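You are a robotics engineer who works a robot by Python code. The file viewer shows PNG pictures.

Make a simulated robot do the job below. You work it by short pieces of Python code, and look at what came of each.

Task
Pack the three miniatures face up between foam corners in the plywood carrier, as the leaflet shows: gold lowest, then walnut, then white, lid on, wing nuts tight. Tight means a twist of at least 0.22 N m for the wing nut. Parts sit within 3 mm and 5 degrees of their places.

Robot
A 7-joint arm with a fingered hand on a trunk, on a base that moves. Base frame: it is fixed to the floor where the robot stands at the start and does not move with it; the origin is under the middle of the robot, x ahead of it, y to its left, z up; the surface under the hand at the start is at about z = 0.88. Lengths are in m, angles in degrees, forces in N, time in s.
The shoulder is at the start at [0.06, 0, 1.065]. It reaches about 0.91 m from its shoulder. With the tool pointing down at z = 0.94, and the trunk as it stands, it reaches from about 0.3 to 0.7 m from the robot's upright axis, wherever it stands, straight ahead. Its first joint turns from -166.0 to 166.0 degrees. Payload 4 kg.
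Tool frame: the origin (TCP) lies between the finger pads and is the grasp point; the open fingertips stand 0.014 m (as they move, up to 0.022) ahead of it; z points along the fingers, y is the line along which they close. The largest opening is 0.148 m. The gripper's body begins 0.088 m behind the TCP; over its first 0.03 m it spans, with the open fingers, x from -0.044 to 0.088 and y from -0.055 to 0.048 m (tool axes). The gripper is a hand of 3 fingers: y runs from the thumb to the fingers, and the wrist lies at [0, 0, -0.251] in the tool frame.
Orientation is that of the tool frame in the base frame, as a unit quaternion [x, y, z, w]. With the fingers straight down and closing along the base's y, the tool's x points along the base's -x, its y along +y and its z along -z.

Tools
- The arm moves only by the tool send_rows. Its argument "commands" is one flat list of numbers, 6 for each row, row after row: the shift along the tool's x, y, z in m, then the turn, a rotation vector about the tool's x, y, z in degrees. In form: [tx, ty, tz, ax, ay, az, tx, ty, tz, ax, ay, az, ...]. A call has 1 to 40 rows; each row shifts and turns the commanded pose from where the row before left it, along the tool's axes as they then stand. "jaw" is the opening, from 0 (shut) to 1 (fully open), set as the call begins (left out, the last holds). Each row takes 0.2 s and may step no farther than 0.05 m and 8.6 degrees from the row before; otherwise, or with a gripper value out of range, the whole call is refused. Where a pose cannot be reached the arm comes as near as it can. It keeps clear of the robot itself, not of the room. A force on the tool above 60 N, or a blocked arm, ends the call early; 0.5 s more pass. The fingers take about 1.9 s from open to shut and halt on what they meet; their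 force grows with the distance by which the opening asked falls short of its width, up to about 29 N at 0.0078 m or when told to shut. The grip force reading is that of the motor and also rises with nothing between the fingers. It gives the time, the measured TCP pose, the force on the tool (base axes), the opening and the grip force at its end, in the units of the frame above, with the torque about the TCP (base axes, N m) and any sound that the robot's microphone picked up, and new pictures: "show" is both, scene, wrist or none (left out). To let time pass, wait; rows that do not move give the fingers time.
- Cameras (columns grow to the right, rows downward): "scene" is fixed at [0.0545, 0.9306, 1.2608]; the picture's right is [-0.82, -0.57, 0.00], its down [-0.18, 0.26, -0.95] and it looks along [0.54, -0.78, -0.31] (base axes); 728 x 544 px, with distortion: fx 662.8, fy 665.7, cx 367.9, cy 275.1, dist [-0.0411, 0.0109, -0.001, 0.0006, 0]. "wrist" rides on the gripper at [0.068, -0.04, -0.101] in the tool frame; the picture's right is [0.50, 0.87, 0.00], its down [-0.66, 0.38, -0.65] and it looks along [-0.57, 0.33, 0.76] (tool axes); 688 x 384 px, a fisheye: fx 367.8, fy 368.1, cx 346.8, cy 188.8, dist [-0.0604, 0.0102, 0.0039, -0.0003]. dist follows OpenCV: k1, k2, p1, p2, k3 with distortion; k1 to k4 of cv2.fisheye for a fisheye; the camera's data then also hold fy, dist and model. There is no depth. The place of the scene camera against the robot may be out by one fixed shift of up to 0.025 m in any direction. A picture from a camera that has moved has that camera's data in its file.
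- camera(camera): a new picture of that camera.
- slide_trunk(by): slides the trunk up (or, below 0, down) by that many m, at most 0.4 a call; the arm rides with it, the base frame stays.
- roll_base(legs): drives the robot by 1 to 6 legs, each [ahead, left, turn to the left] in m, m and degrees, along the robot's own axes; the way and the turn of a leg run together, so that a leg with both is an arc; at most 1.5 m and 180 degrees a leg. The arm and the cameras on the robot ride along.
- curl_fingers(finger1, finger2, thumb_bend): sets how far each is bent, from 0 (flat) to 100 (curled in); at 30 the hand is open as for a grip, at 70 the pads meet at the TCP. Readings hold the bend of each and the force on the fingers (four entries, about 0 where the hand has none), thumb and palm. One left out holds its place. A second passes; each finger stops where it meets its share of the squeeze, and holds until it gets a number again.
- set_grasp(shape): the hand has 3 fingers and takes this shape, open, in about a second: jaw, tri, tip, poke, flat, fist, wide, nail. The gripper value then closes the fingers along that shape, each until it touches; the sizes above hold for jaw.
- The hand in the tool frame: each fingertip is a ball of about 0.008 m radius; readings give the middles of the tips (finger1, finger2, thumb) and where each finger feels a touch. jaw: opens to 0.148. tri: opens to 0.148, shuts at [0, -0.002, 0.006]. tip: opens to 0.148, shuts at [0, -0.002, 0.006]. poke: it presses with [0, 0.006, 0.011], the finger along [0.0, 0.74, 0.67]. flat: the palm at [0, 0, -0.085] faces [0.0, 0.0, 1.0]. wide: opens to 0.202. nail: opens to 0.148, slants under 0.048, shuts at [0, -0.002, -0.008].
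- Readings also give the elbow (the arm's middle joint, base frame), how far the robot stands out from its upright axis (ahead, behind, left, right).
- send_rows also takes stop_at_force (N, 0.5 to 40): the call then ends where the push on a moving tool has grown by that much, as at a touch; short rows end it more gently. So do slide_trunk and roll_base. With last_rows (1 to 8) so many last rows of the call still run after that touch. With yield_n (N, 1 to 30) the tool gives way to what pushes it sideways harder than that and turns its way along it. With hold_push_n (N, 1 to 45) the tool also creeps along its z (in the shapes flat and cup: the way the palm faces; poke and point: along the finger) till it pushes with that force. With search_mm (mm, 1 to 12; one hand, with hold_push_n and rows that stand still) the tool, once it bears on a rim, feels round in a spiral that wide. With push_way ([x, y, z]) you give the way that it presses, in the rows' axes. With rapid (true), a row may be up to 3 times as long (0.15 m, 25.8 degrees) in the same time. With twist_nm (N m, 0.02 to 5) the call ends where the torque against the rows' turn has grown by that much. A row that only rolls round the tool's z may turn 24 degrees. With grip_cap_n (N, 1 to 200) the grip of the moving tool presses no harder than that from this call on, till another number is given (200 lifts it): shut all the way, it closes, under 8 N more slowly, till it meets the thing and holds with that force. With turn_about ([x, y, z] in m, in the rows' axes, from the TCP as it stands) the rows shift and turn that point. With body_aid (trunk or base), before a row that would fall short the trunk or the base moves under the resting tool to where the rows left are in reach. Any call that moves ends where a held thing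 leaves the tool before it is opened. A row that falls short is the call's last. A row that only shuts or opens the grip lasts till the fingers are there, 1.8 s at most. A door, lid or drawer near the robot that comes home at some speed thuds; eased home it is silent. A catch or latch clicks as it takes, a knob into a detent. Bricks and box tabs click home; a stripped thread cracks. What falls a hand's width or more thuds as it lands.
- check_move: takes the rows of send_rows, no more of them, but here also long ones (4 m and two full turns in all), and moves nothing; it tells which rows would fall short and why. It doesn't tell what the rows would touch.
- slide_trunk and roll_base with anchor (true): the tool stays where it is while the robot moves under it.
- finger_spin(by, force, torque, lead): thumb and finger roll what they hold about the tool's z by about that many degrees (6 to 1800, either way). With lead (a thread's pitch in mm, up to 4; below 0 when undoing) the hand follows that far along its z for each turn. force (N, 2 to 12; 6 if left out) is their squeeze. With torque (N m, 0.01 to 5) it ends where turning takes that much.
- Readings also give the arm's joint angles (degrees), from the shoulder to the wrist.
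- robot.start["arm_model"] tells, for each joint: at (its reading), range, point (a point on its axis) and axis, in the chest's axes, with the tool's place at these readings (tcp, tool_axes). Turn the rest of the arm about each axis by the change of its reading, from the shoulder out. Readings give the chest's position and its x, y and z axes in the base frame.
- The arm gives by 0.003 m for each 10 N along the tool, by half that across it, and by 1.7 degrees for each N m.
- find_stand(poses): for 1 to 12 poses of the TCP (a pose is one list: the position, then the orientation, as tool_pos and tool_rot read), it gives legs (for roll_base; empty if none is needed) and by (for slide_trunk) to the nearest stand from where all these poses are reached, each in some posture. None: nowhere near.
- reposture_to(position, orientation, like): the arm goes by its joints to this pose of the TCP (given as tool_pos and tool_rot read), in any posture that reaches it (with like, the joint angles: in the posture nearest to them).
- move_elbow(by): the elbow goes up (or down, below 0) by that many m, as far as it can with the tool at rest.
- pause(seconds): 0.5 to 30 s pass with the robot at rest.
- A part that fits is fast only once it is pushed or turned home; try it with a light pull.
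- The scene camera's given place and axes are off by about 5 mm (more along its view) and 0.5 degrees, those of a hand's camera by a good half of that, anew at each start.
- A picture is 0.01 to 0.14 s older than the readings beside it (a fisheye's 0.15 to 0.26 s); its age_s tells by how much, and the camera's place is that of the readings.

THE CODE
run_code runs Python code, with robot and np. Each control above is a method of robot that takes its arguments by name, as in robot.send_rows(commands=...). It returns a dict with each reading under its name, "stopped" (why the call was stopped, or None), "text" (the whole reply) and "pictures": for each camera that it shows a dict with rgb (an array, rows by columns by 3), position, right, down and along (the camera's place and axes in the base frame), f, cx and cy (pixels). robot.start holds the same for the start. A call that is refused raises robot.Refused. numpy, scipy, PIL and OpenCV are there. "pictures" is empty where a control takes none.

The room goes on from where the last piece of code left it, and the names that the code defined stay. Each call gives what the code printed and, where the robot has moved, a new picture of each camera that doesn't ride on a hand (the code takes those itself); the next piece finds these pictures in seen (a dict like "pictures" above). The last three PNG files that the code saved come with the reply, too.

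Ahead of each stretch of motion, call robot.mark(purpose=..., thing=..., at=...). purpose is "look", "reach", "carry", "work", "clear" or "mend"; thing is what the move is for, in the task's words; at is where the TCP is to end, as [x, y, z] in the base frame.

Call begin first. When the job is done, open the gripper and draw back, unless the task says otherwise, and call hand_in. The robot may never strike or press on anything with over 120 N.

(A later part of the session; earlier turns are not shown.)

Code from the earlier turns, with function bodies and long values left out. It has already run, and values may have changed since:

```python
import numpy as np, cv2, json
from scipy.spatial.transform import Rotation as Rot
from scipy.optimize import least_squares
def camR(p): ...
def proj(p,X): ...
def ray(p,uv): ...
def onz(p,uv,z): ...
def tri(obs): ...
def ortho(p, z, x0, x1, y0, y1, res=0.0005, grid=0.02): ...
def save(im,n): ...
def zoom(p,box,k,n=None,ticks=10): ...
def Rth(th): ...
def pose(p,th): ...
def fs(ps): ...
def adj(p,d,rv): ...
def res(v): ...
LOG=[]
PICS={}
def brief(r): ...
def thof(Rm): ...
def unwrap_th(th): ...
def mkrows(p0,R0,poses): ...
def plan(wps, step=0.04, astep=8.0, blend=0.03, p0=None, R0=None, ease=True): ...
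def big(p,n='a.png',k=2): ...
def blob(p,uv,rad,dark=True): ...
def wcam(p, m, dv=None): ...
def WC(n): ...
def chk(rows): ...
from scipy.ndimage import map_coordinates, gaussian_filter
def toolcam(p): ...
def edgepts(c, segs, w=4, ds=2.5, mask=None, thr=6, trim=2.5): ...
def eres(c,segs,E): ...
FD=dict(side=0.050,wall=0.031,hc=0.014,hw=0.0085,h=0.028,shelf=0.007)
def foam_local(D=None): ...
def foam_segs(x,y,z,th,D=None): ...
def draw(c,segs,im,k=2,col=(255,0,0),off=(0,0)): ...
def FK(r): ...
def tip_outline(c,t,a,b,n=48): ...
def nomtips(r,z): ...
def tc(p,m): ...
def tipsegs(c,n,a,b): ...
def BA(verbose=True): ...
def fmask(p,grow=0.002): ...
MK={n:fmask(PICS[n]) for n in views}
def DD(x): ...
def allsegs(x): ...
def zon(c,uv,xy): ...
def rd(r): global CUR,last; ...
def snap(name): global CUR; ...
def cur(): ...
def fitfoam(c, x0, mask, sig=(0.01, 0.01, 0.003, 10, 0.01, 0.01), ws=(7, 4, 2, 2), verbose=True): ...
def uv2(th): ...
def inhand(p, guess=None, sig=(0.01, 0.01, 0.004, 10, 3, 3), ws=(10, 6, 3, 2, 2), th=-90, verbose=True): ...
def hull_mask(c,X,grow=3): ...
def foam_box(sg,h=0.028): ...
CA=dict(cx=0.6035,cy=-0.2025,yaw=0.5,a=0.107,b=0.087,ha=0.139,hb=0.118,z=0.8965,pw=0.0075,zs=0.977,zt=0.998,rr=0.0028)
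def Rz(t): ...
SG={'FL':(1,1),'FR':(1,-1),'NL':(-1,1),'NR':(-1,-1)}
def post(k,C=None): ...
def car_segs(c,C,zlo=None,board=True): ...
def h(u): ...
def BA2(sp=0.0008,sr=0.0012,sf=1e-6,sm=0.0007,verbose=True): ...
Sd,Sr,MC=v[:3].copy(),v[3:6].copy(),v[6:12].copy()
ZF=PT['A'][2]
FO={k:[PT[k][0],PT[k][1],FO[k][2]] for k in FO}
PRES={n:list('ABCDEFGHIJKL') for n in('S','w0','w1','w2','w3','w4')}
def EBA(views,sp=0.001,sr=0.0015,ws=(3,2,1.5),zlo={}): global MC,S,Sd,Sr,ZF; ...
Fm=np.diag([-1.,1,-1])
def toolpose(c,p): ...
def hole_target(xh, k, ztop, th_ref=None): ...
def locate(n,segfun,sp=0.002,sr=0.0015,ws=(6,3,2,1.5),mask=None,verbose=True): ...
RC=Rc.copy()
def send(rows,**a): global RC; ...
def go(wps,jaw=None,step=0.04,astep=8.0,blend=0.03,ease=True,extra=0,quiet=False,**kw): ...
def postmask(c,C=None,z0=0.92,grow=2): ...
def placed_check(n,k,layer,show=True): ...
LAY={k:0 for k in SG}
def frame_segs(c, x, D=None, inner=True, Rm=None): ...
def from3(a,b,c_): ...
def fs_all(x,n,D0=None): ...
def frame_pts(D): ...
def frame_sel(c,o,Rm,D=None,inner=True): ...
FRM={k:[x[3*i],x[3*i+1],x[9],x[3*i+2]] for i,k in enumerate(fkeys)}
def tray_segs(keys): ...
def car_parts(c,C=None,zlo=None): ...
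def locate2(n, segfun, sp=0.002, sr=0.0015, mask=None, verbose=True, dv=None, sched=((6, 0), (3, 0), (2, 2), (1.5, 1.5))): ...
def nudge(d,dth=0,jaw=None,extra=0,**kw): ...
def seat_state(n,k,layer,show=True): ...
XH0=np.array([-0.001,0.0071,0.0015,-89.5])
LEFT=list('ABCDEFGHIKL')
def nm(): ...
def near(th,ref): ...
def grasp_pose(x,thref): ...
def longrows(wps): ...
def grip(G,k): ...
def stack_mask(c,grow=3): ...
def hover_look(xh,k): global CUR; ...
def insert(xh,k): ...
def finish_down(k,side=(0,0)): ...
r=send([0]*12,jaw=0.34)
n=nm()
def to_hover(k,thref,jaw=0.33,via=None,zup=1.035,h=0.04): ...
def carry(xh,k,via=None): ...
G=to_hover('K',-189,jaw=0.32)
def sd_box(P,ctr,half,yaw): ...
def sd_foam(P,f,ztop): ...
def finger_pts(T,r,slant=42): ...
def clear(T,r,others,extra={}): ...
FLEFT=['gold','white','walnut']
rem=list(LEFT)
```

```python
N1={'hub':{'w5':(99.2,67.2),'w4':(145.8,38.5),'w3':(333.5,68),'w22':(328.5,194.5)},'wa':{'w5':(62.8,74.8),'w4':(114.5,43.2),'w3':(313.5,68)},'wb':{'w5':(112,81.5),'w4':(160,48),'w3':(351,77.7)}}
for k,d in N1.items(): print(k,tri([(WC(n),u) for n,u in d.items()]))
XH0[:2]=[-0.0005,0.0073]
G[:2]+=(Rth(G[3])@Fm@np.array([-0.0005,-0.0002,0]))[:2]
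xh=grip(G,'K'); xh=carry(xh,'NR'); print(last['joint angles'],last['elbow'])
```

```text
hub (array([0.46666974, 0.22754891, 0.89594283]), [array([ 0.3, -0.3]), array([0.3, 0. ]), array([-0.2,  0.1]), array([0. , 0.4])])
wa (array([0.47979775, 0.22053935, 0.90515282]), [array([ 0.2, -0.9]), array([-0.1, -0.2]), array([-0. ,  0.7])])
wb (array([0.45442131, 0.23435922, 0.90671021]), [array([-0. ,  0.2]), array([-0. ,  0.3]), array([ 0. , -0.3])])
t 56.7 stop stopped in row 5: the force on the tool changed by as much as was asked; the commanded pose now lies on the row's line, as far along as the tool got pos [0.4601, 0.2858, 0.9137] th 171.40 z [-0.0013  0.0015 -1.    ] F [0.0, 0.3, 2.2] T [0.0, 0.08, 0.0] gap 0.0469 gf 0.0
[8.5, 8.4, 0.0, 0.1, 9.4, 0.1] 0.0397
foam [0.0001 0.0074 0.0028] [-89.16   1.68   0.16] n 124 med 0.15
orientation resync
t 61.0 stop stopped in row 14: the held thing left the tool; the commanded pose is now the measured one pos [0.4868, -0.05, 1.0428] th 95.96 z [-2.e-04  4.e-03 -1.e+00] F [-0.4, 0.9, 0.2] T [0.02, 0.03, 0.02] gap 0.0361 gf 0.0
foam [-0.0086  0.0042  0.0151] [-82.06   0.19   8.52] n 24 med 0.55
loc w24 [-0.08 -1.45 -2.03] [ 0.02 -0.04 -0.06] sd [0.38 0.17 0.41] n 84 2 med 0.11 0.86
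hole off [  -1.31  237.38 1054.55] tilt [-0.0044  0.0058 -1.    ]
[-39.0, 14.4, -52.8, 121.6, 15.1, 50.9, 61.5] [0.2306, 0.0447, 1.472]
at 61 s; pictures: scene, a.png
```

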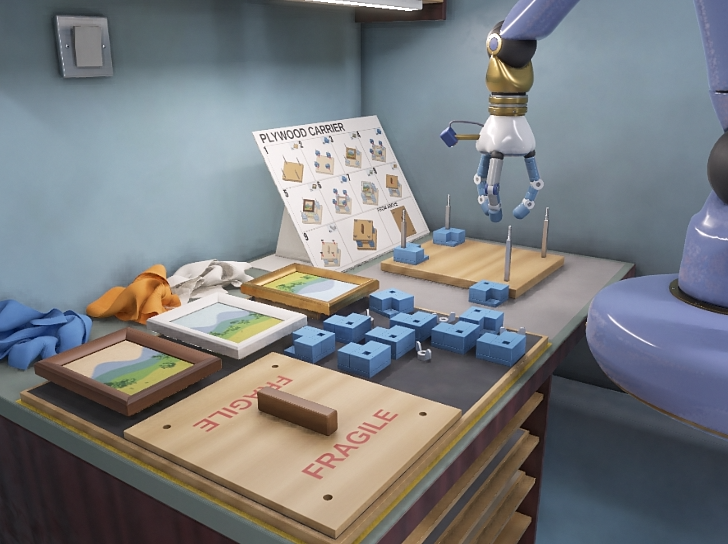

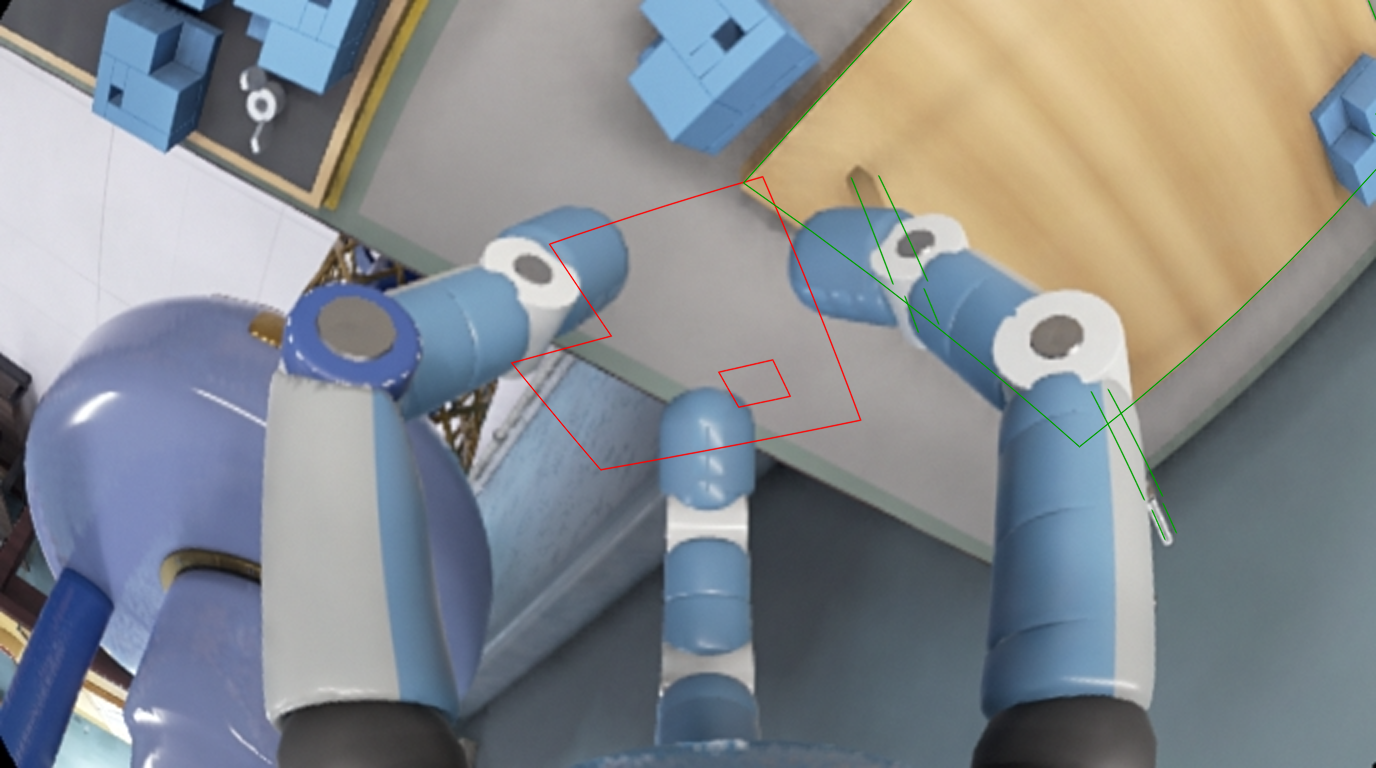

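```python
for L_ in LOG[-3:]: print({k:v_ for k,v_ in L_.items() if k not in('rows','chest axes','stands out')}); print()
p=PICS['w24']; MK['w24']=fmask(p)
c=locate2('w24',lambda c:(np.concatenate([car_parts(c)[0],tray_segs('C')]),car_parts(c)[1][:0]),sched=((6,0),(3,0),(2,0)))
Sx=adj(robot.camera(camera='scene')['pictures']['scene'],Sd,Sr)
zoom(Sx,(440,255,560,345),9,'b.png'); zoom(p,(280,0,460,110),7,'a.png')
pk=PICS['w23']; big(pk,'c.png')
```

```text
{'stopped': "stopped in row 5: the force on the tool changed by as much as was asked; the commanded pose now lies on the row's line, as far along as the tool got", 'time_s': 56.7, 'tool_pos': [0.4601, 0.2858, 0.9137], 'tool_rot': [0.758, 0.652, 0.0, -0.001], 'ft_force': [0.0, 0.3, 2.2], 'wrist_torque': [0.0, 0.08, 0.0], 'finger_gap': 0.0469, 'gripper_force': 0.0, 'shape': 'jaw', 'bend': [57.0, 57.0, 57.0], 'finger forces': [0.0, 0.1, 0.0, 0.0, 1.5, 0.0], 'fingertips': [[0.0259, 0.0165, 0.0064], [-0.0272, 0.0157, 0.0058], [-0.0002, -0.031, 0.006]], 'touch': [None, None, [-0.0003, -0.034, 0.0153]], 'joint angles': [-57.5, 35.9, -20.6, 111.0, 20.4, 36.7, 32.5], 'elbow': [0.2624, 0.1812, 1.4037], "joints allow a turn about the tool's z of": [170.0, -270.0], 'trunk travel left (down, up)': [-0.586, 0.004], 'robot x, y, heading': [0.0712, -0.0019, 0.2], 'chest position': [0.0724, -0.0005, 1.1508], 'stopped in row 5': "the force on the tool changed by as much as was asked; the commanded pose now lies on the row's line, as far along as the tool got"}

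{'stopped': None, 'time_s': 57.8, 'tool_pos': [0.4594, 0.2843, 0.9145], 'tool_rot': [0.757, 0.653, 0.001, -0.001], 'ft_force': [0.1, -0.9, 0.1], 'mean force': [0.02, 0.05, 0.82], 'wrist_torque': [-0.01, -0.01, 0.03], 'finger_gap': 0.0397, 'gripper_force': 9.0, 'shape': 'jaw', 'bend': [61.0, 62.0, 59.0], 'finger forces': [8.5, 8.4, 0.0, 0.1, 9.4, 0.1], 'fingertips': [[0.0213, 0.013, 0.0049], [-0.0213, 0.0114, 0.0048], [-0.0001, -0.0266, 0.0044]], 'touch': [[0.0172, 0.0097, 0.0056], [-0.0169, 0.0078, 0.0048], [0.0002, -0.0227, 0.0047]], 'joint angles': [-57.6, 35.9, -20.6, 110.9, 20.3, 36.7, 32.6], 'elbow': [0.2624, 0.1812, 1.4037], "joints allow a turn about the tool's z of": [170.0, -270.0], 'trunk travel left (down, up)': [-0.586, 0.004], 'robot x, y, heading': [0.0712, -0.0019, 0.2], 'chest position': [0.0725, -0.0004, 1.1508]}

{'stopped': 'stopped in row 14: the held thing left the tool; the commanded pose is now the measured one', 'time_s': 61.0, 'tool_pos': [0.4868, -0.05, 1.0428], 'tool_rot': [0.999, 0.052, 0.0, -0.002], 'ft_force': [-0.4, 0.9, 0.2], 'wrist_torque': [0.02, 0.03, 0.02], 'finger_gap': 0.0361, 'gripper_force': 0.0, 'shape': 'jaw', 'bend': [60.0, 60.0, 60.0], 'finger forces': [0.1, 0.1, 0.0, 0.1, 0.0, 0.0], 'fingertips': [[0.0222, 0.0137, 0.006], [-0.0231, 0.0131, 0.0063], [-0.0003, -0.0265, 0.0056]], 'joint angles': [-39.0, 14.4, -52.8, 121.6, 15.1, 50.9, 61.5], 'elbow': [0.2306, 0.0447, 1.472], "joints allow a turn about the tool's z of": [160.0, -240.0], 'trunk travel left (down, up)': [-0.585, 0.005], 'robot x, y, heading': [0.0711, -0.0018, 0.2], 'chest position': [0.0724, -0.0005, 1.1503], 'stopped in row 14': 'the held thing left the tool; the commanded pose is now the measured one'}

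loc w24 [ 4.01 -2.23 -0.11] [ 0.3   0.12 -0.31] sd [0.31 0.19 0.14] n 185 0 med 0.12 -1.00
at 61 s; pictures: b.png, a.png, c.png
```

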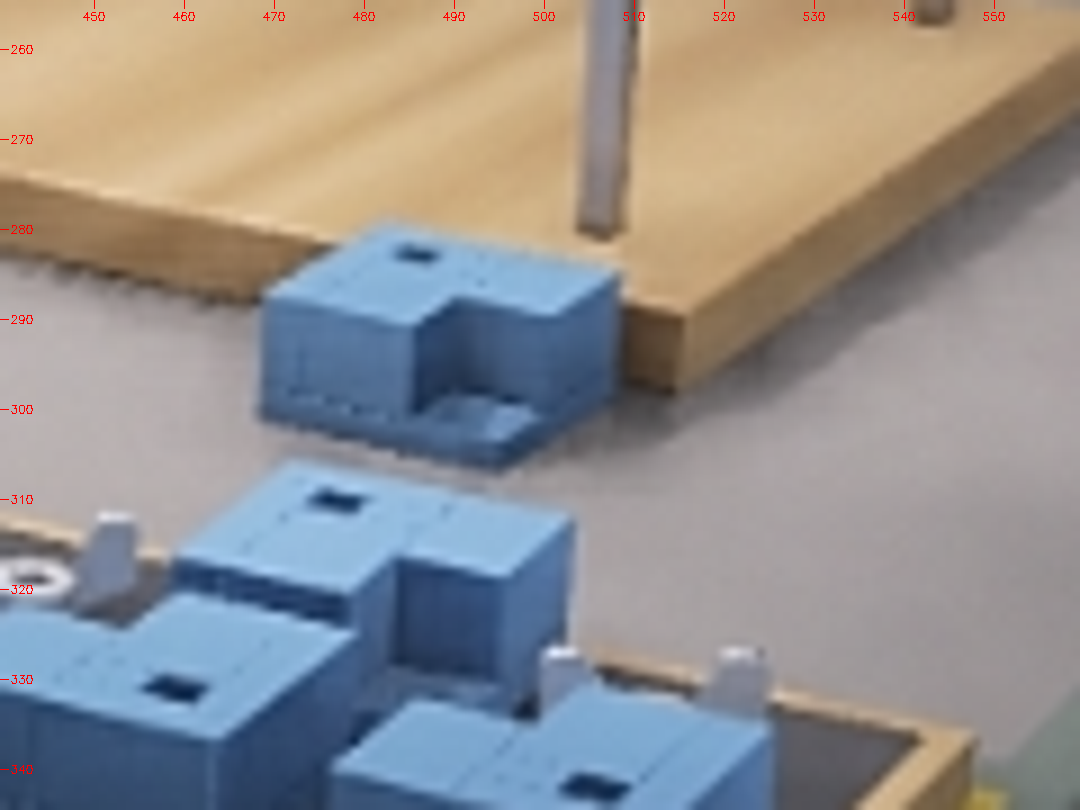

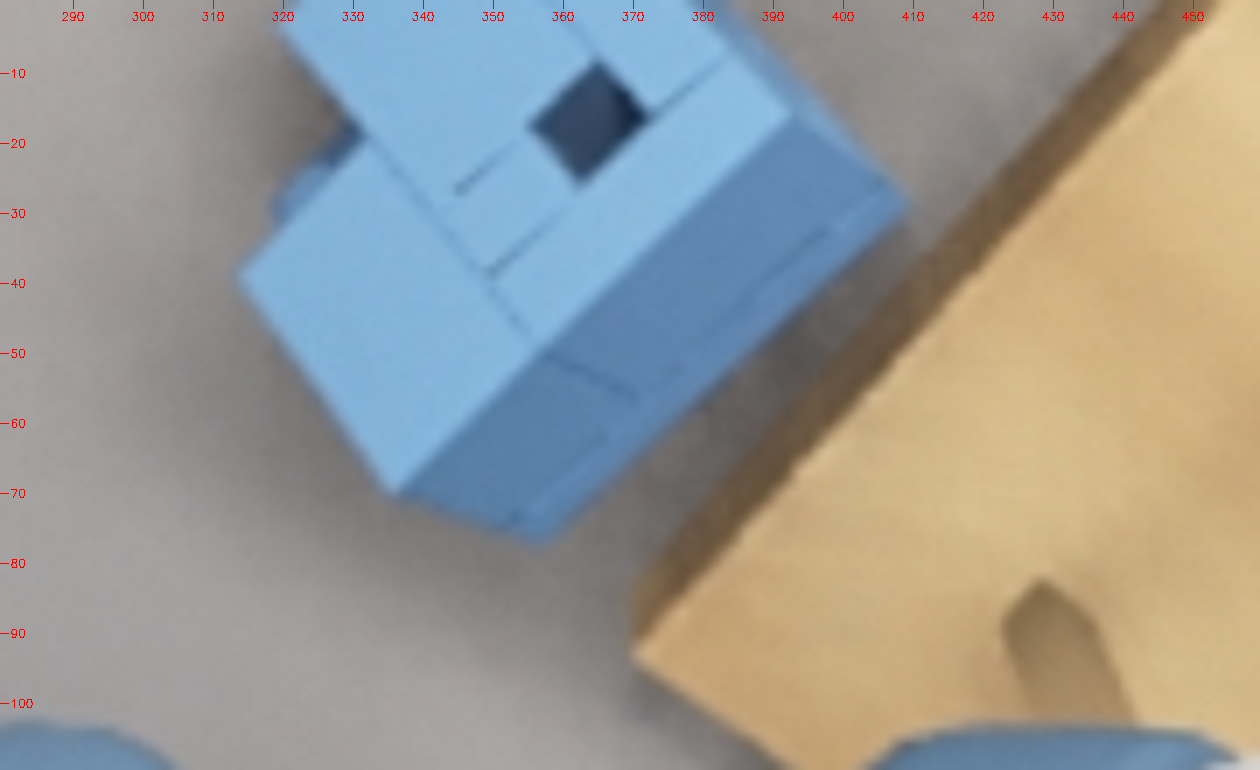

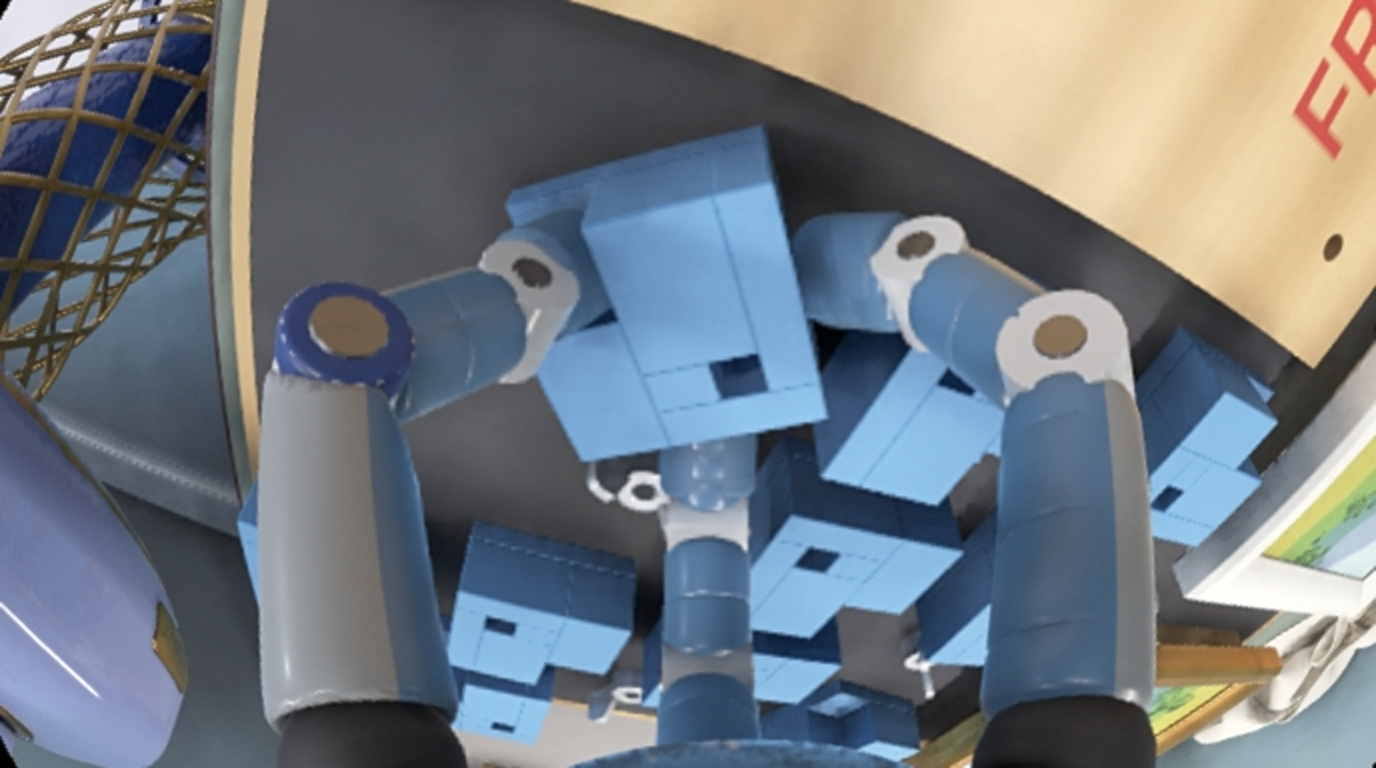

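```python
c=WC('w24'); X,e=tri([(c,(363.5,17)),(Sx,(485.7,282.5))]); print(X,e)
Lc=foam_local(); x=np.r_[X,133.]
def sgs(x): return Lc@Rz(x[3]).T+x[:3]
for w_ in(5,3,2):
    E1=edgepts(c,sgs(x),w=w_,mask=MK['w24']); E2=edgepts(Sx,sgs(x),w=min(w_,2))
    o=least_squares(lambda x:np.r_[eres(c,sgs(x),E1),eres(Sx,sgs(x),E2)],x,loss='cauchy',f_scale=0.4,x_scale=[.001,.001,.001,1]); x=o.x
print(x,np.median(np.abs(o.fun)))
im=zoom(Sx,(440,255,560,345),9); draw(Sx,np.concatenate([sgs(x),car_segs(Sx,CA)]),im,k=9,off=np.array([440,255])); save(im,'b.png')
KX=x.copy()
def sd_board(P): return sd_box(P,np.array([CA['cx'],CA['cy'],CA['z']-0.01]),np.array([CA['ha'],CA['hb'],0.01]),CA['yaw'])
def sd_post(P): return np.min([sd_box(P,post(k)+[0,0,0.947],np.array([0.004,0.004,0.05]),0) for k in SG],0)
for dz in(0,0.002,0.004):
    T=grasp_pose(x+[0,0,dz,0],-225); P=finger_pts(T,0.0315); nail=np.array([T[:3]+uv2(T[3]+da)*(0.0315+0.003)+[0,0,-0.0155] for da in(-120,120,0)])
    print(T.round(4),(sd_board(P).min(1)-0.009).round(4),sd_board(nail).round(4))
kn=np.array([T[:3]+uv2(T[3]+da)*0.055+[0,0,0.041] for da in(-120,120,0)]); print(sd_post(kn)-0.012)
```

```text
[ 0.50847466 -0.04400412  0.9087927 ] [array([-1. ,  7.5]), array([-3.1,  0.6])]
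[ 5.08332299e-01 -4.01965023e-02  9.11275776e-01  1.37501010e+02] 0.406275149094129
[ 5.02600e-01 -3.56000e-02  9.11300e-01 -2.22499e+02] [0.0502 0.0115 0.0613] [0.0591 0.0147 0.0715]
[ 5.02600e-01 -3.56000e-02  9.13300e-01 -2.22499e+02] [0.0506 0.0128 0.0617] [0.0591 0.015  0.0715]
[ 5.02600e-01 -3.56000e-02  9.15300e-01 -2.22499e+02] [0.051  0.0142 0.0621] [0.0593 0.0156 0.0716]
[0.09585306 0.01089558 0.10569161]
at 61 s; pictures: b.png
```

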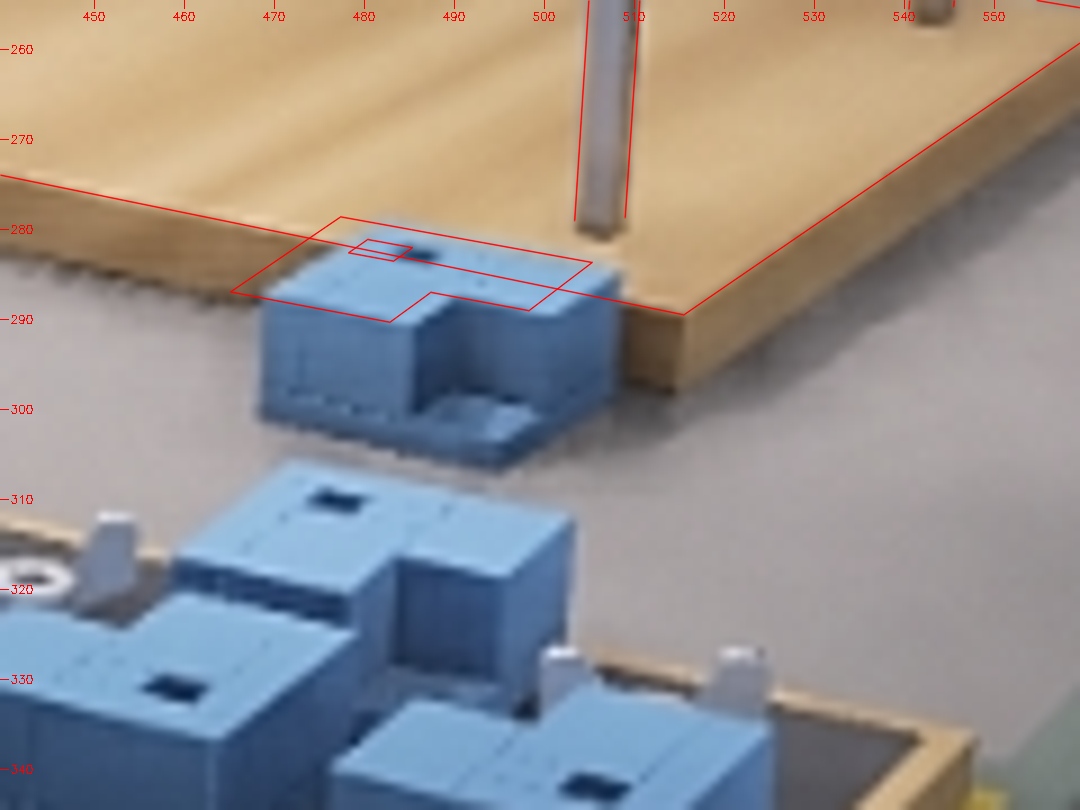

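```python
best=None
for z in(0.904,0.9065,0.909):
    X=onz(Sx,[(485.7,282.5)],z)[0]; x=np.r_[X[:2],137.]
    for w_ in(2,2,1.5):
        E2=edgepts(Sx,sgs(np.r_[x[:2],z,x[2]]),w=w_,trim=2,ds=1.5)
        o=least_squares(lambda x:eres(Sx,sgs(np.r_[x[:2],z,x[2]]),E2),x,loss='cauchy',f_scale=0.4,x_scale=[.001,.001,1]); x=o.x
    T=grasp_pose([x[0],x[1],z,x[2]],-225); P=finger_pts(T,0.0315); nail=np.array([T[:3]+uv2(T[3]+da)*(0.0315+0.003)+[0,0,-0.0155] for da in(-120,120,0)]); kn=np.array([T[:3]+uv2(T[3]+da)*0.055+[0,0,0.041] for da in(-120,120,0)])
    print(z,x.round(4),np.median(np.abs(o.fun)).round(2),(sd_board(P).min(1)-0.009).round(4),sd_board(nail).round(4),(sd_post(kn)-0.012).round(4))
print('board bottom corner z',zon(Sx,(514.8,298.2),(np.array([CA['cx'],CA['cy'],0])+Rz(CA['yaw'])@[-CA['ha'],CA['hb'],0])[:2]))
```

```text
0.904 [ 5.104000e-01 -6.090000e-02  1.340665e+02] 0.06 [ 0.0271 -0.0052  0.0416] [ 0.0367 -0.0053  0.0525] [ 0.0784 -0.0078  0.087 ]
0.9065 [ 5.074000e-01 -5.430000e-02  1.340971e+02] 0.07 [ 0.034  -0.0014  0.0484] [0.0433 0.0014 0.0592] [ 0.0818 -0.0006  0.0943]
0.909 [ 5.044000e-01 -4.760000e-02  1.339586e+02] 0.1 [0.0409 0.005  0.0554] [0.0499 0.008  0.0659] [0.0856 0.0068 0.1016]
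board bottom corner z (np.float64(0.8785422596798382), np.float64(0.0001082014523303871))
at 61 s; pictures: none, as the robot has not moved
```

```python
ZK=0.9053; KX=np.array([0.5088,-0.0575,ZK,134.1])
def pinch_pose(x): 
    ctr=x[:3]+0.0156*uv2(x[3]); return np.r_[ctr+0.009*uv2(x[3]-45)+[0,0,-0.005],near(x[3]-45,-270)]
T=pinch_pose(KX); print(T)
robot.mark(purpose='mend',thing='foam corner',at=[float(t) for t in T[:3]])
r=go([(T[0],T[1],1.0,T[3]),(T[0],T[1],T[2]+0.04,T[3])],jaw=0.47,step=0.025,extra=3)
n=nm(); p=snap(n); c=WC(n); x,sg=fitfoam(c,KX,fmask(p),sig=(0.01,0.01,0.002,10,0.01,0.01),ws=(9,5,2,2))
im=cv2.resize(p['rgb'],None,fx=2,fy=2,interpolation=cv2.INTER_CUBIC); draw(c,sg,im); draw(c,car_segs(c,CA),im,col=(0,160,0)); save(im,'a.png'); print(pinch_pose(x),cur()[0])
```

```text
[ 4.98085126e-01 -3.72983401e-02  9.00300000e-01 -2.70900000e+02]
t 62.9 stop None pos [0.498, -0.0363, 0.9438] th 89.43 z [ 0.     0.008 -1.   ] F [-0.9, 0.7, -0.4] T [0.0, 0.0, 0.04] gap 0.0687 gf 0.1
foam [ 0.5011 -0.0651  0.8928] [134.9   0.    0. ] n 78 med 0.34
[ 4.90101712e-01 -4.50337605e-02  8.87784002e-01 -2.70104353e+02] [ 0.4986379  -0.03539772  0.94245416]
at 63 s; pictures: scene, a.png
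```

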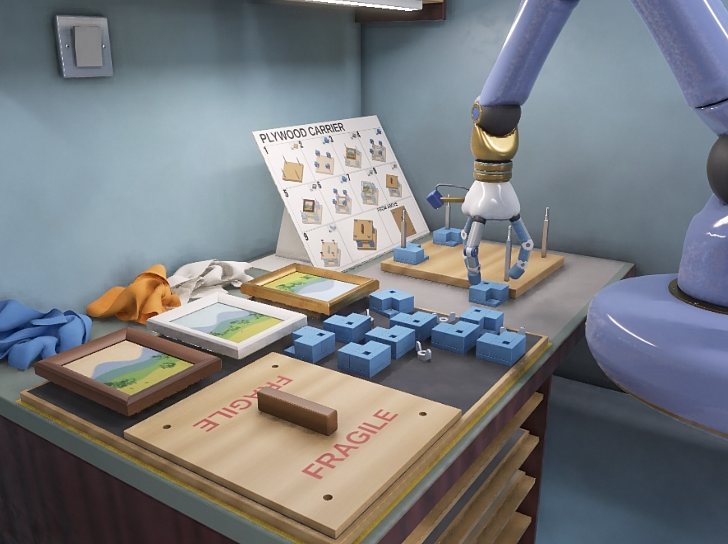

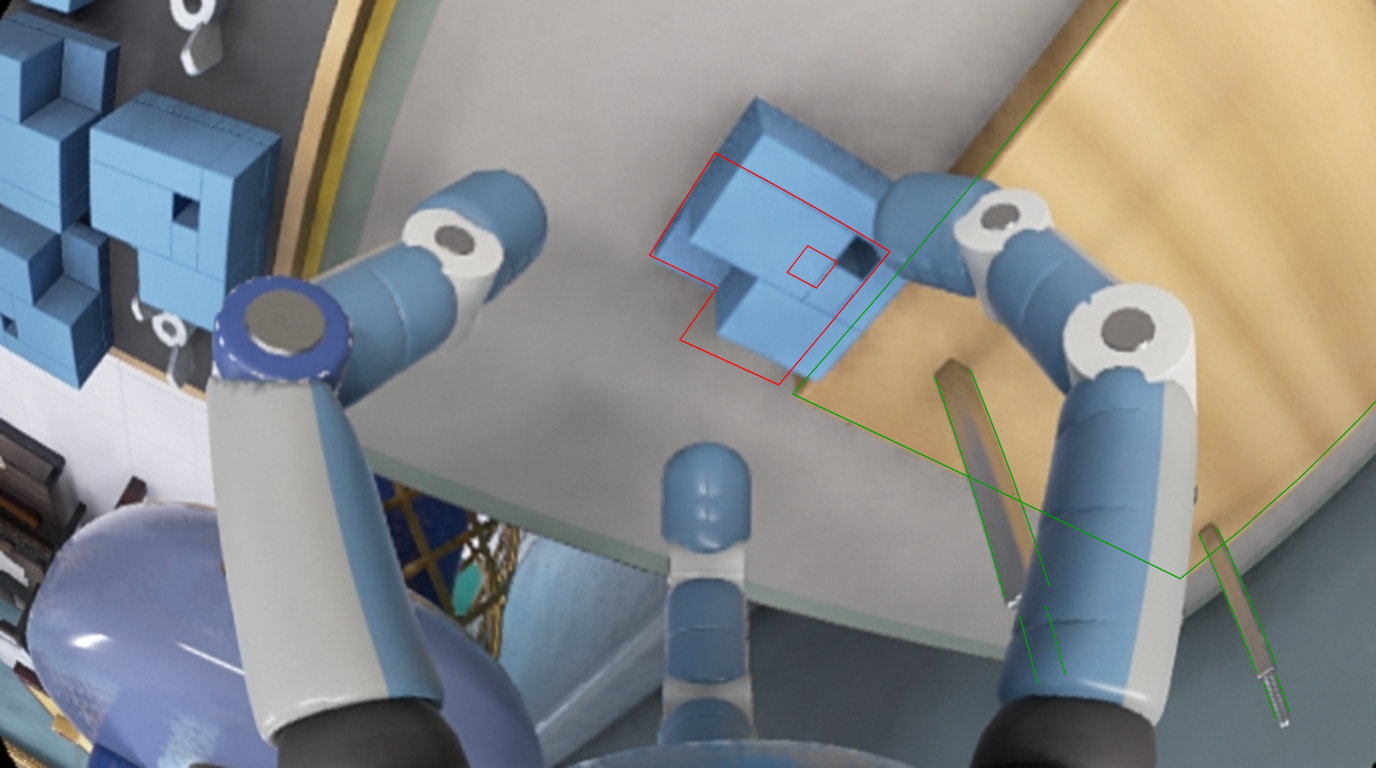

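```python
MK[n]=fmask(p); c=locate2(n,lambda c:(np.concatenate([car_parts(c)[0],tray_segs('BD')]),car_parts(c)[1]),sched=((4,0),(3,0),(2,2)))
Sx=adj(seen['scene'],Sd,Sr)
X,e=tri([(c,h((857,258))),(Sx,(485.7,282.5))]); print(X,e)
x,sg=fitfoam(c,[*X,134],fmask(p),sig=(0.01,0.01,0.002,10,0.01,0.01),ws=(5,3,2,2))
im=cv2.resize(p['rgb'],None,fx=2,fy=2,interpolation=cv2.INTER_CUBIC); draw(c,sg,im); draw(c,car_segs(c,CA),im,col=(0,160,0)); save(im,'a.png'); CUR=toolpose(c,p); print(pinch_pose(x),CUR)
```

```text
loc w25 [ 1.04  0.24 -0.28] [ 0.22  0.06 -0.09] sd [0.11 0.08 0.08] n 287 116 med 0.13 0.17
[ 0.51364017 -0.067573    0.90203497] [array([0. , 0.3]), array([-0.1,  0. ])]
foam [ 0.5135 -0.0686  0.9006] [134.09  -0.    -0.  ] n 126 med 0.09
[ 5.02837663e-01 -4.83908625e-02  8.95631700e-01 -2.70911901e+02] (array([ 0.49949352, -0.03464771,  0.94209858]), array([[ 9.99933056e-01, -1.15588879e-02, -5.24936506e-04],
       [-1.15552090e-02, -9.99911844e-01,  6.54076921e-03],
       [-6.00494248e-04, -6.53426559e-03, -9.99978471e-01]]))
at 63 s; pictures: a.png
```

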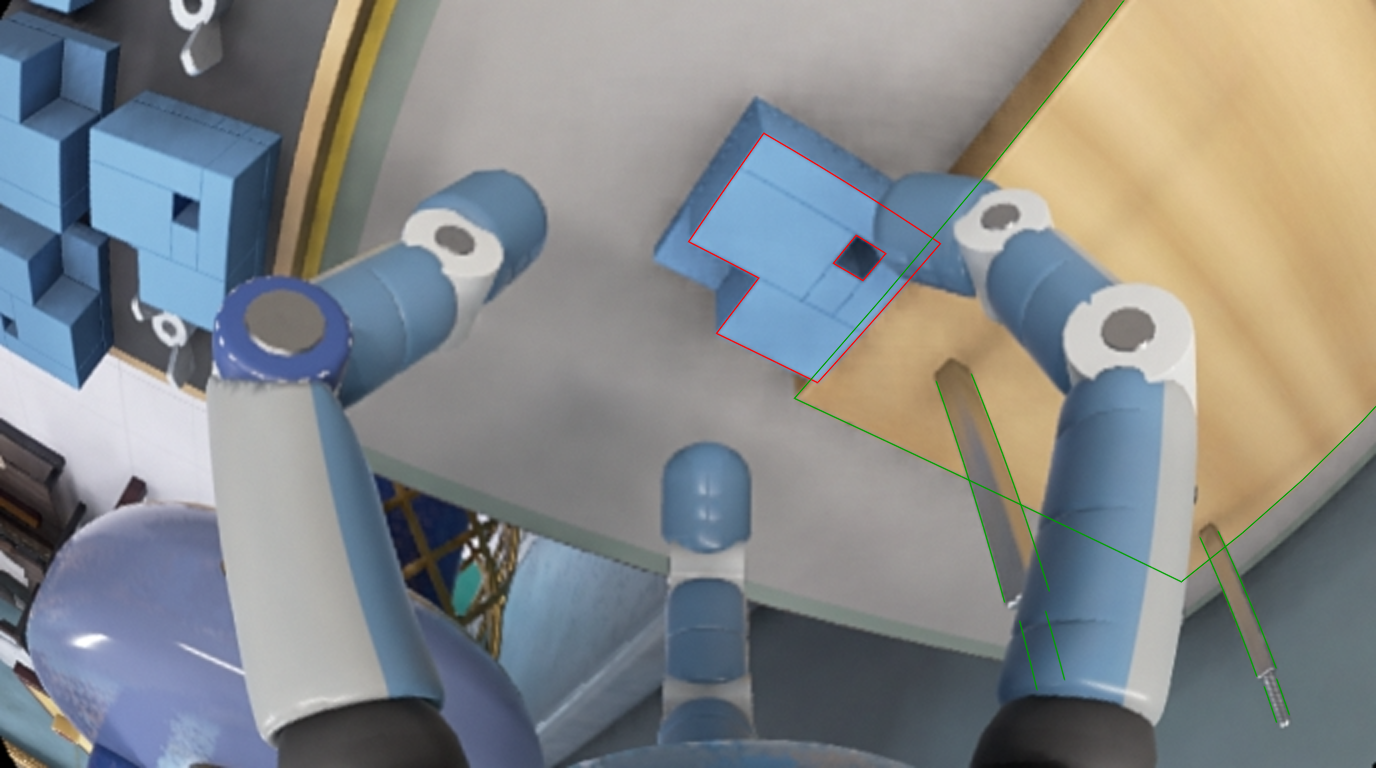

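```python
RC=Rot.from_rotvec([0.004,0,0]).as_matrix()@RC; print(RC[:,2])
KX=x[:4].copy(); KX[2]=0.9013
T=pinch_pose(KX); T[:3]+=0.003*uv2(KX[3]-45)+[0,0,0.002]; print(T)
P=finger_pts(T,0.0425); print((sd_board(P).min(1)-0.009).round(4),(sd_foam(P,[KX[0],KX[1],KX[3]],KX[2]).min(1)-0.009).round(4))
r=go([(T[0],T[1],T[2]+0.022,T[3]),T],step=0.012,blend=0.004,stop_at_force=4)
r=send([0]*6,jaw=0.35,grip_cap_n=10); print(r['finger forces'],r['finger_gap'],r['fingertips'])
big(snap(nm()))
```

```text
[ 1.34631970e-19  3.99998933e-03 -9.99992000e-01]
[ 5.02885408e-01 -4.53912424e-02  8.98300000e-01 -2.70911901e+02]
[0.0058 0.007  0.0721] [0.0026 0.0025 0.0202]
t 65.1 stop None pos [0.5027, -0.0475, 0.8995] th 89.31 z [ 0.     0.008 -1.   ] F [-0.4, 0.7, -0.2] T [0.02, 0.0, 0.0] gap 0.0687 gf 0.0
[1.7, 1.8, 0.1, 0.0, 0.0, 0.0] 0.0512 [[0.0316, 0.0175, 0.0061], [-0.0313, 0.0156, 0.006], [-0.0003, -0.0339, 0.0063]]
at 67 s; pictures: scene, a.png
```

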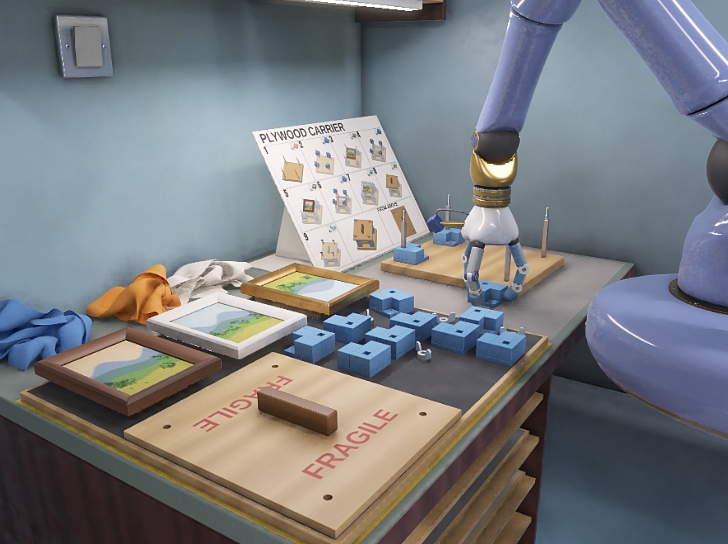

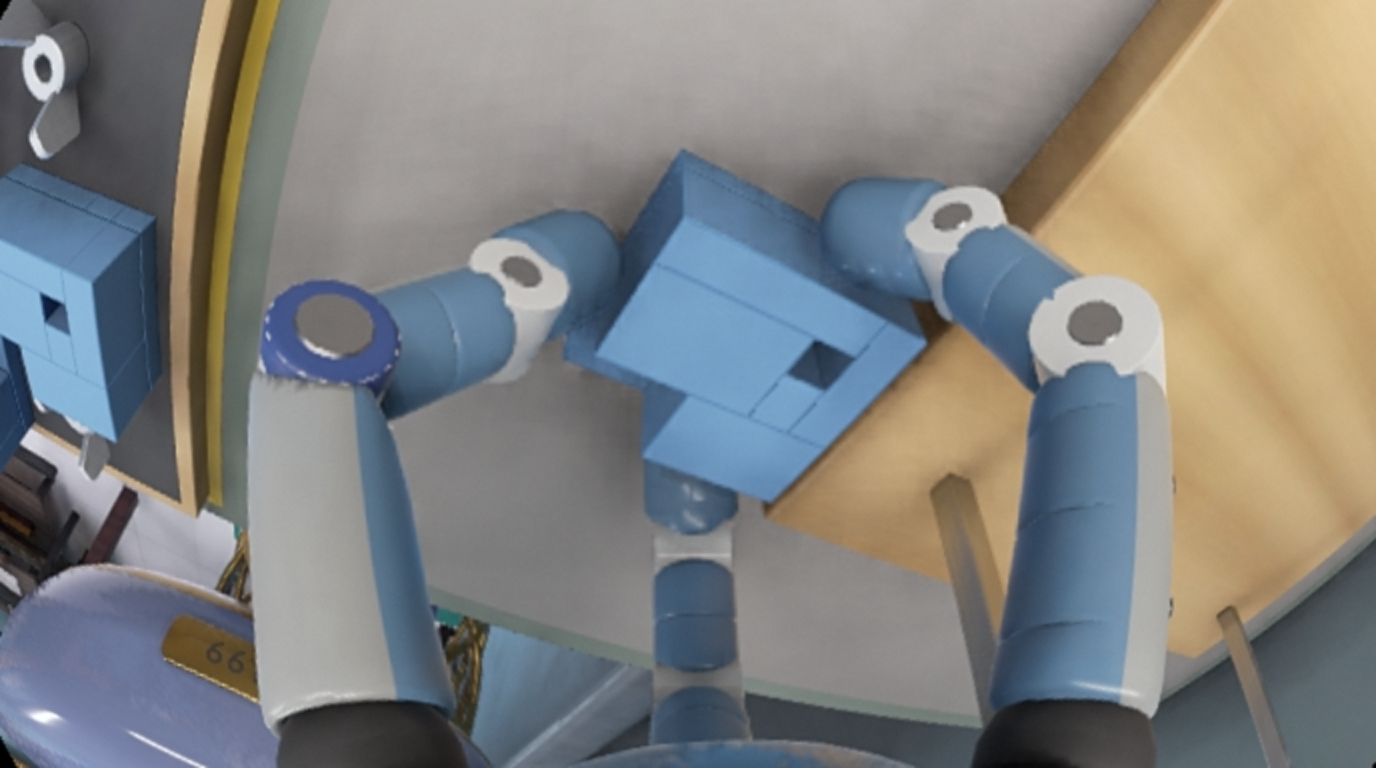

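```python
p,_=cur(); th=unwrap_th(thof(RC))
r=go([(p[0],p[1]+0.031,p[2]+0.0005,th)],step=0.008); print(r['finger forces'],r['fingertips'])
r=send([0]*6,jaw=0.47,grip_cap_n=12)
n=nm(); p=snap(n); c=WC(n); g=KX+[0,0.031,0,0]
x,sg=fitfoam(c,g,fmask(p),sig=(0.01,0.01,0.002,10,0.01,0.01),ws=(14,9,5,2,2))
im=cv2.resize(p['rgb'],None,fx=2,fy=2,interpolation=cv2.INTER_CUBIC); draw(c,sg,im); draw(c,car_segs(c,CA),im,col=(0,160,0)); save(im,'a.png')
```

```text
t 68.3 stop None pos [0.5028, -0.0152, 0.8991] th 89.43 z [ 0.     0.006 -1.   ] F [-0.4, -0.5, 0.3] T [-0.01, 0.01, 0.04] gap 0.0522 gf 0.2
[4.5, 4.6, 0.1, 0.0, 0.0, 0.0] [[0.0309, 0.0175, 0.0055], [-0.0305, 0.0163, 0.0059], [-0.0004, -0.0338, 0.0057]]
foam [ 0.5179 -0.0325  0.9135] [133.67  -0.    -0.  ] n 153 med 0.13
at 69 s; pictures: scene, a.png
```

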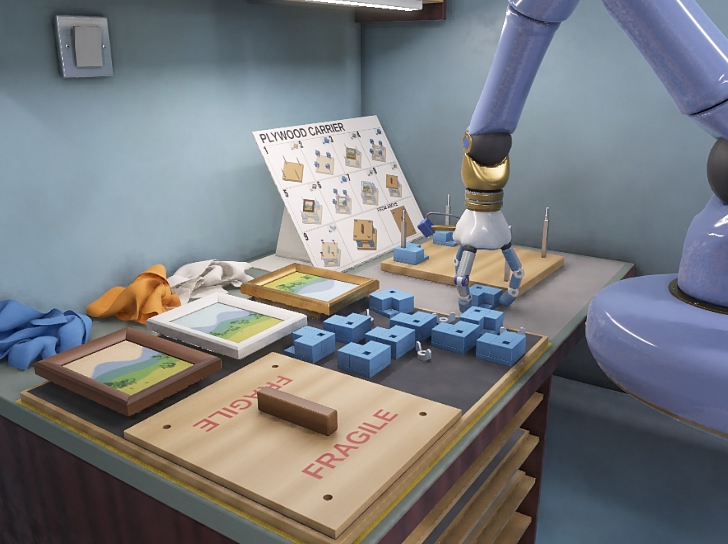

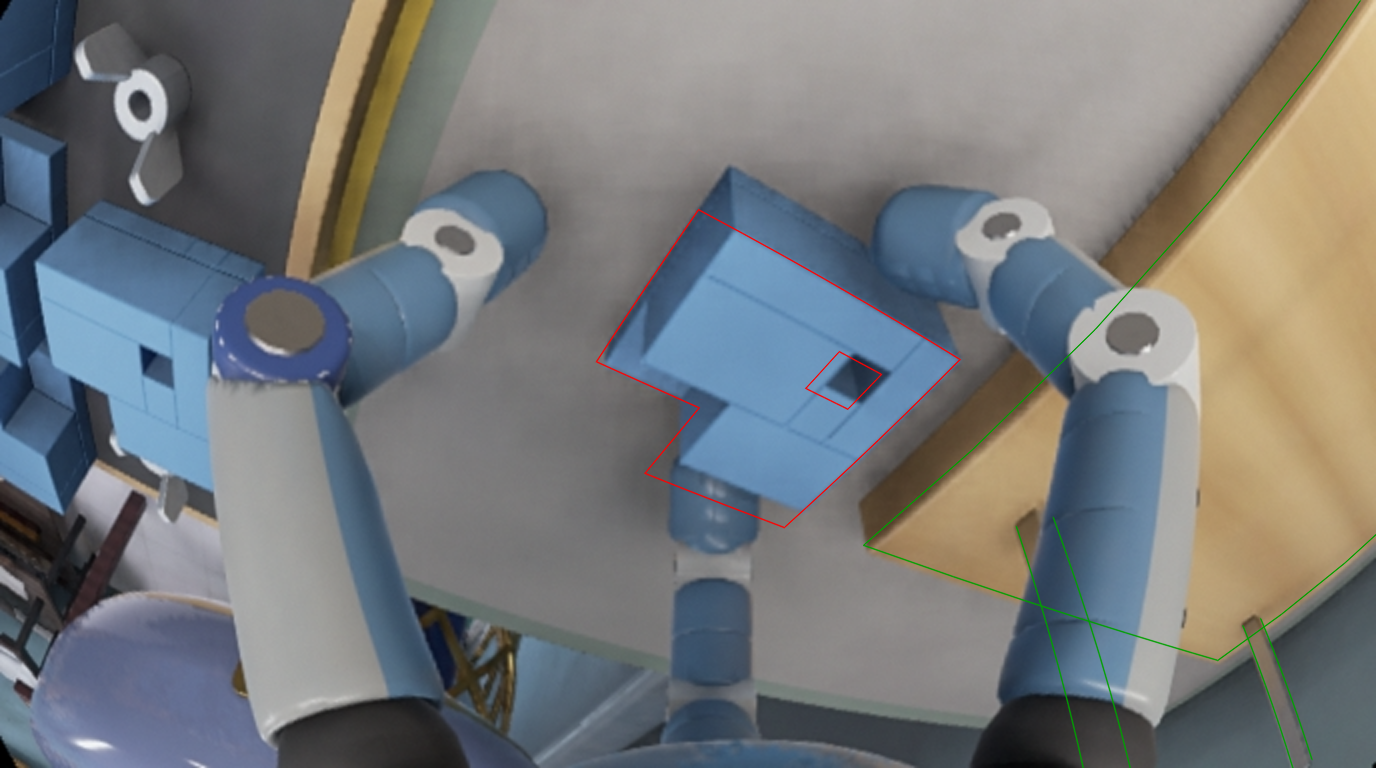

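```python
def hole_init(c,g,rad=40):
    u=proj(c,np.array(g[:3])); im=c['rgb'].astype(float); G_=im.mean(2); d=np.linalg.norm(np.array(g[:3])-c['position']); s=0.009/d*368
    resp=gaussian_filter(G_,s*0.75)-gaussian_filter(G_,s*0.28); blue=gaussian_filter(im[...,2]-im[...,0],s*0.8)
    yy,xx=np.mgrid[:G_.shape[0],:G_.shape[1]]; resp[(np.hypot(xx-u[0],yy-u[1])>rad)|(blue<30)]=-1e3
    j=np.unravel_index(resp.argmax(),resp.shape); return np.r_[onz(c,[(j[1],j[0])],g[2])[0],g[3]]
c=locate2(n,lambda c:(np.concatenate([car_parts(c)[0],tray_segs('B')]),car_parts(c)[1][:0]),mask=fmask(p),sched=((5,0),(3,0),(2,0)))
g=hole_init(c,KX+[0,0.027,0,0]); print(g)
x,sg=fitfoam(c,g,fmask(p),sig=(0.01,0.01,0.002,10,0.01,0.01),ws=(5,3,2,2))
im=cv2.resize(p['rgb'],None,fx=2,fy=2,interpolation=cv2.INTER_CUBIC); draw(c,sg,im); draw(c,car_segs(c,CA),im,col=(0,160,0)); save(im,'a.png'); CUR=toolpose(c,p)
XH0[2]=-0.001
T=grasp_pose(x,-225); P=finger_pts(T,0.0315); nail=np.array([T[:3]+uv2(T[3]+da)*(0.0315+0.003)+[0,0,-0.0155] for da in(-120,120,0)]); kn=np.array([T[:3]+uv2(T[3]+da)*0.055+[0,0,0.041] for da in(-120,120,0)])
print(T,CUR[0],(sd_board(P).min(1)-0.009).round(4),sd_board(nail).round(4),(sd_post(kn)-0.012).round(4))
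```

```text
loc w27 [ 1.06  0.62 -0.32] [ 0.22 -0.1  -0.16] sd [0.12 0.1  0.06] n 312 0 med 0.16 -1.00
[ 5.14109639e-01 -4.07080043e-02  9.01300000e-01  1.34088099e+02]
foam [ 0.5133 -0.0412  0.9007] [133.59   0.    -0.  ] n 186 med 0.09
[ 5.07884537e-01 -3.62338528e-02  9.01741551e-01 -2.26409099e+02] [ 0.50314987 -0.01414394  0.89861466] [0.0465 0.0053 0.0614] [0.0562 0.0146 0.0726] [0.0957 0.0112 0.1059]
at 69 s; pictures: a.png
```

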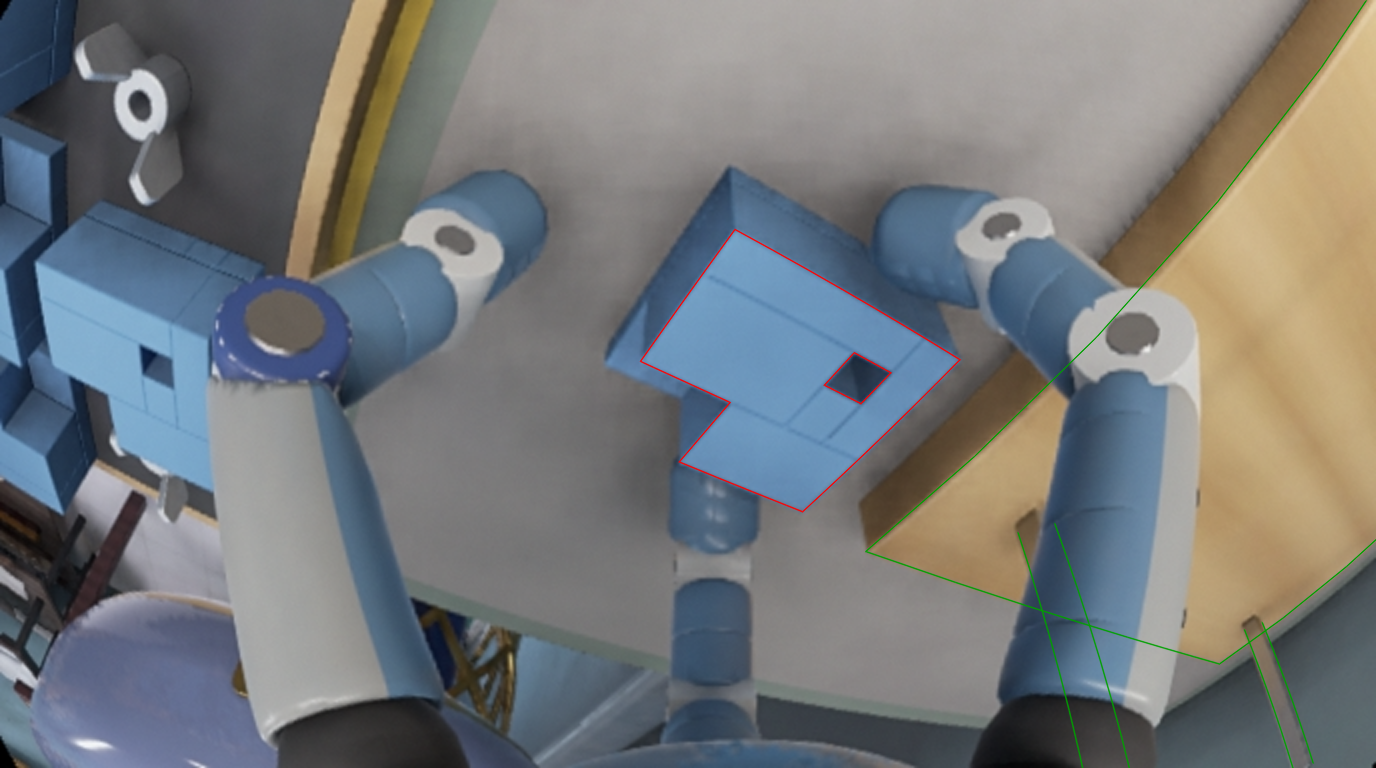

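```python
p,_=cur(); th=unwrap_th(thof(RC)); KX=x[:4].copy()
robot.mark(purpose='mend',thing='foam corner',at=[float(t) for t in T[:3]])
r=go([(p[0],p[1],T[2]+0.022,th)],step=0.02,quiet=True)
r=go([(T[0],T[1],T[2]+0.028,T[3])],jaw=0.32,extra=3)
n=nm(); p=snap(n); c=WC(n); x,sg=fitfoam(c,hole_init(c,KX),fmask(p),sig=(0.01,0.01,0.002,10,0.01,0.01),ws=(5,3,2,2)); G=grasp_pose(x,-225); print(G,cur()[0])
def grip(G,k):
    p,_=cur()
    r=go([(G[0],G[1],max(G[2]+0.020,p[2]-0.015),G[3]),G],step=0.012,blend=0.004,stop_at_force=4)
    r=send([0]*12,jaw=0.18,grip_cap_n=12); print(r['finger forces'],r['finger_gap'],r['fingertips'])
    p=snap(nm()); x,sg,c=inhand(p,XH0+[0,0,0.003,0]); im=cv2.resize(p['rgb'],None,fx=2,fy=2,interpolation=cv2.INTER_CUBIC); draw(c,sg,im); save(im,'a.png')
    assert min(r['finger forces'][i] for i in(0,1,4))>2 and abs(x[3]+89.5)<5 and max(abs(x[4:]))<4,'bad grip'
    if k in LEFT: LEFT.remove(k)
    return x
assert np.linalg.norm(G[:2]-cur()[0][:2])<0.005
xh=grip(G,'K')
```

```text
t 72.5 stop None pos [0.5072, -0.0354, 0.9303] th 133.69 z [-0.0037 -0.0015 -1.    ] F [0.5, -0.2, -0.5] T [0.01, -0.01, 0.03] gap 0.0479 gf 0.1
foam [ 0.5139 -0.0417  0.9016] [133.72  -0.    -0.  ] n 153 med 0.14
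[ 5.08484304e-01 -3.67540001e-02  9.02555109e-01 -2.26284452e+02] [ 0.50721857 -0.03396668  0.93001978]
t 74.2 stop None pos [0.5077, -0.0385, 0.9017] th 133.58 z [-0.0037 -0.0015 -1.    ] F [0.4, 0.0, 0.6] T [0.03, 0.06, 0.02] gap 0.0479 gf 0.1
[5.7, 5.4, 0.1, 0.1, 5.7, 0.0] 0.0377 [[0.0218, 0.0132, 0.0047], [-0.0202, 0.0113, 0.0051], [0.0004, -0.0247, 0.005]]
foam [-0.0008  0.0076  0.002 ] [-88.03   0.59  -0.18] n 123 med 0.14
at 75 s; pictures: scene, a.png
```

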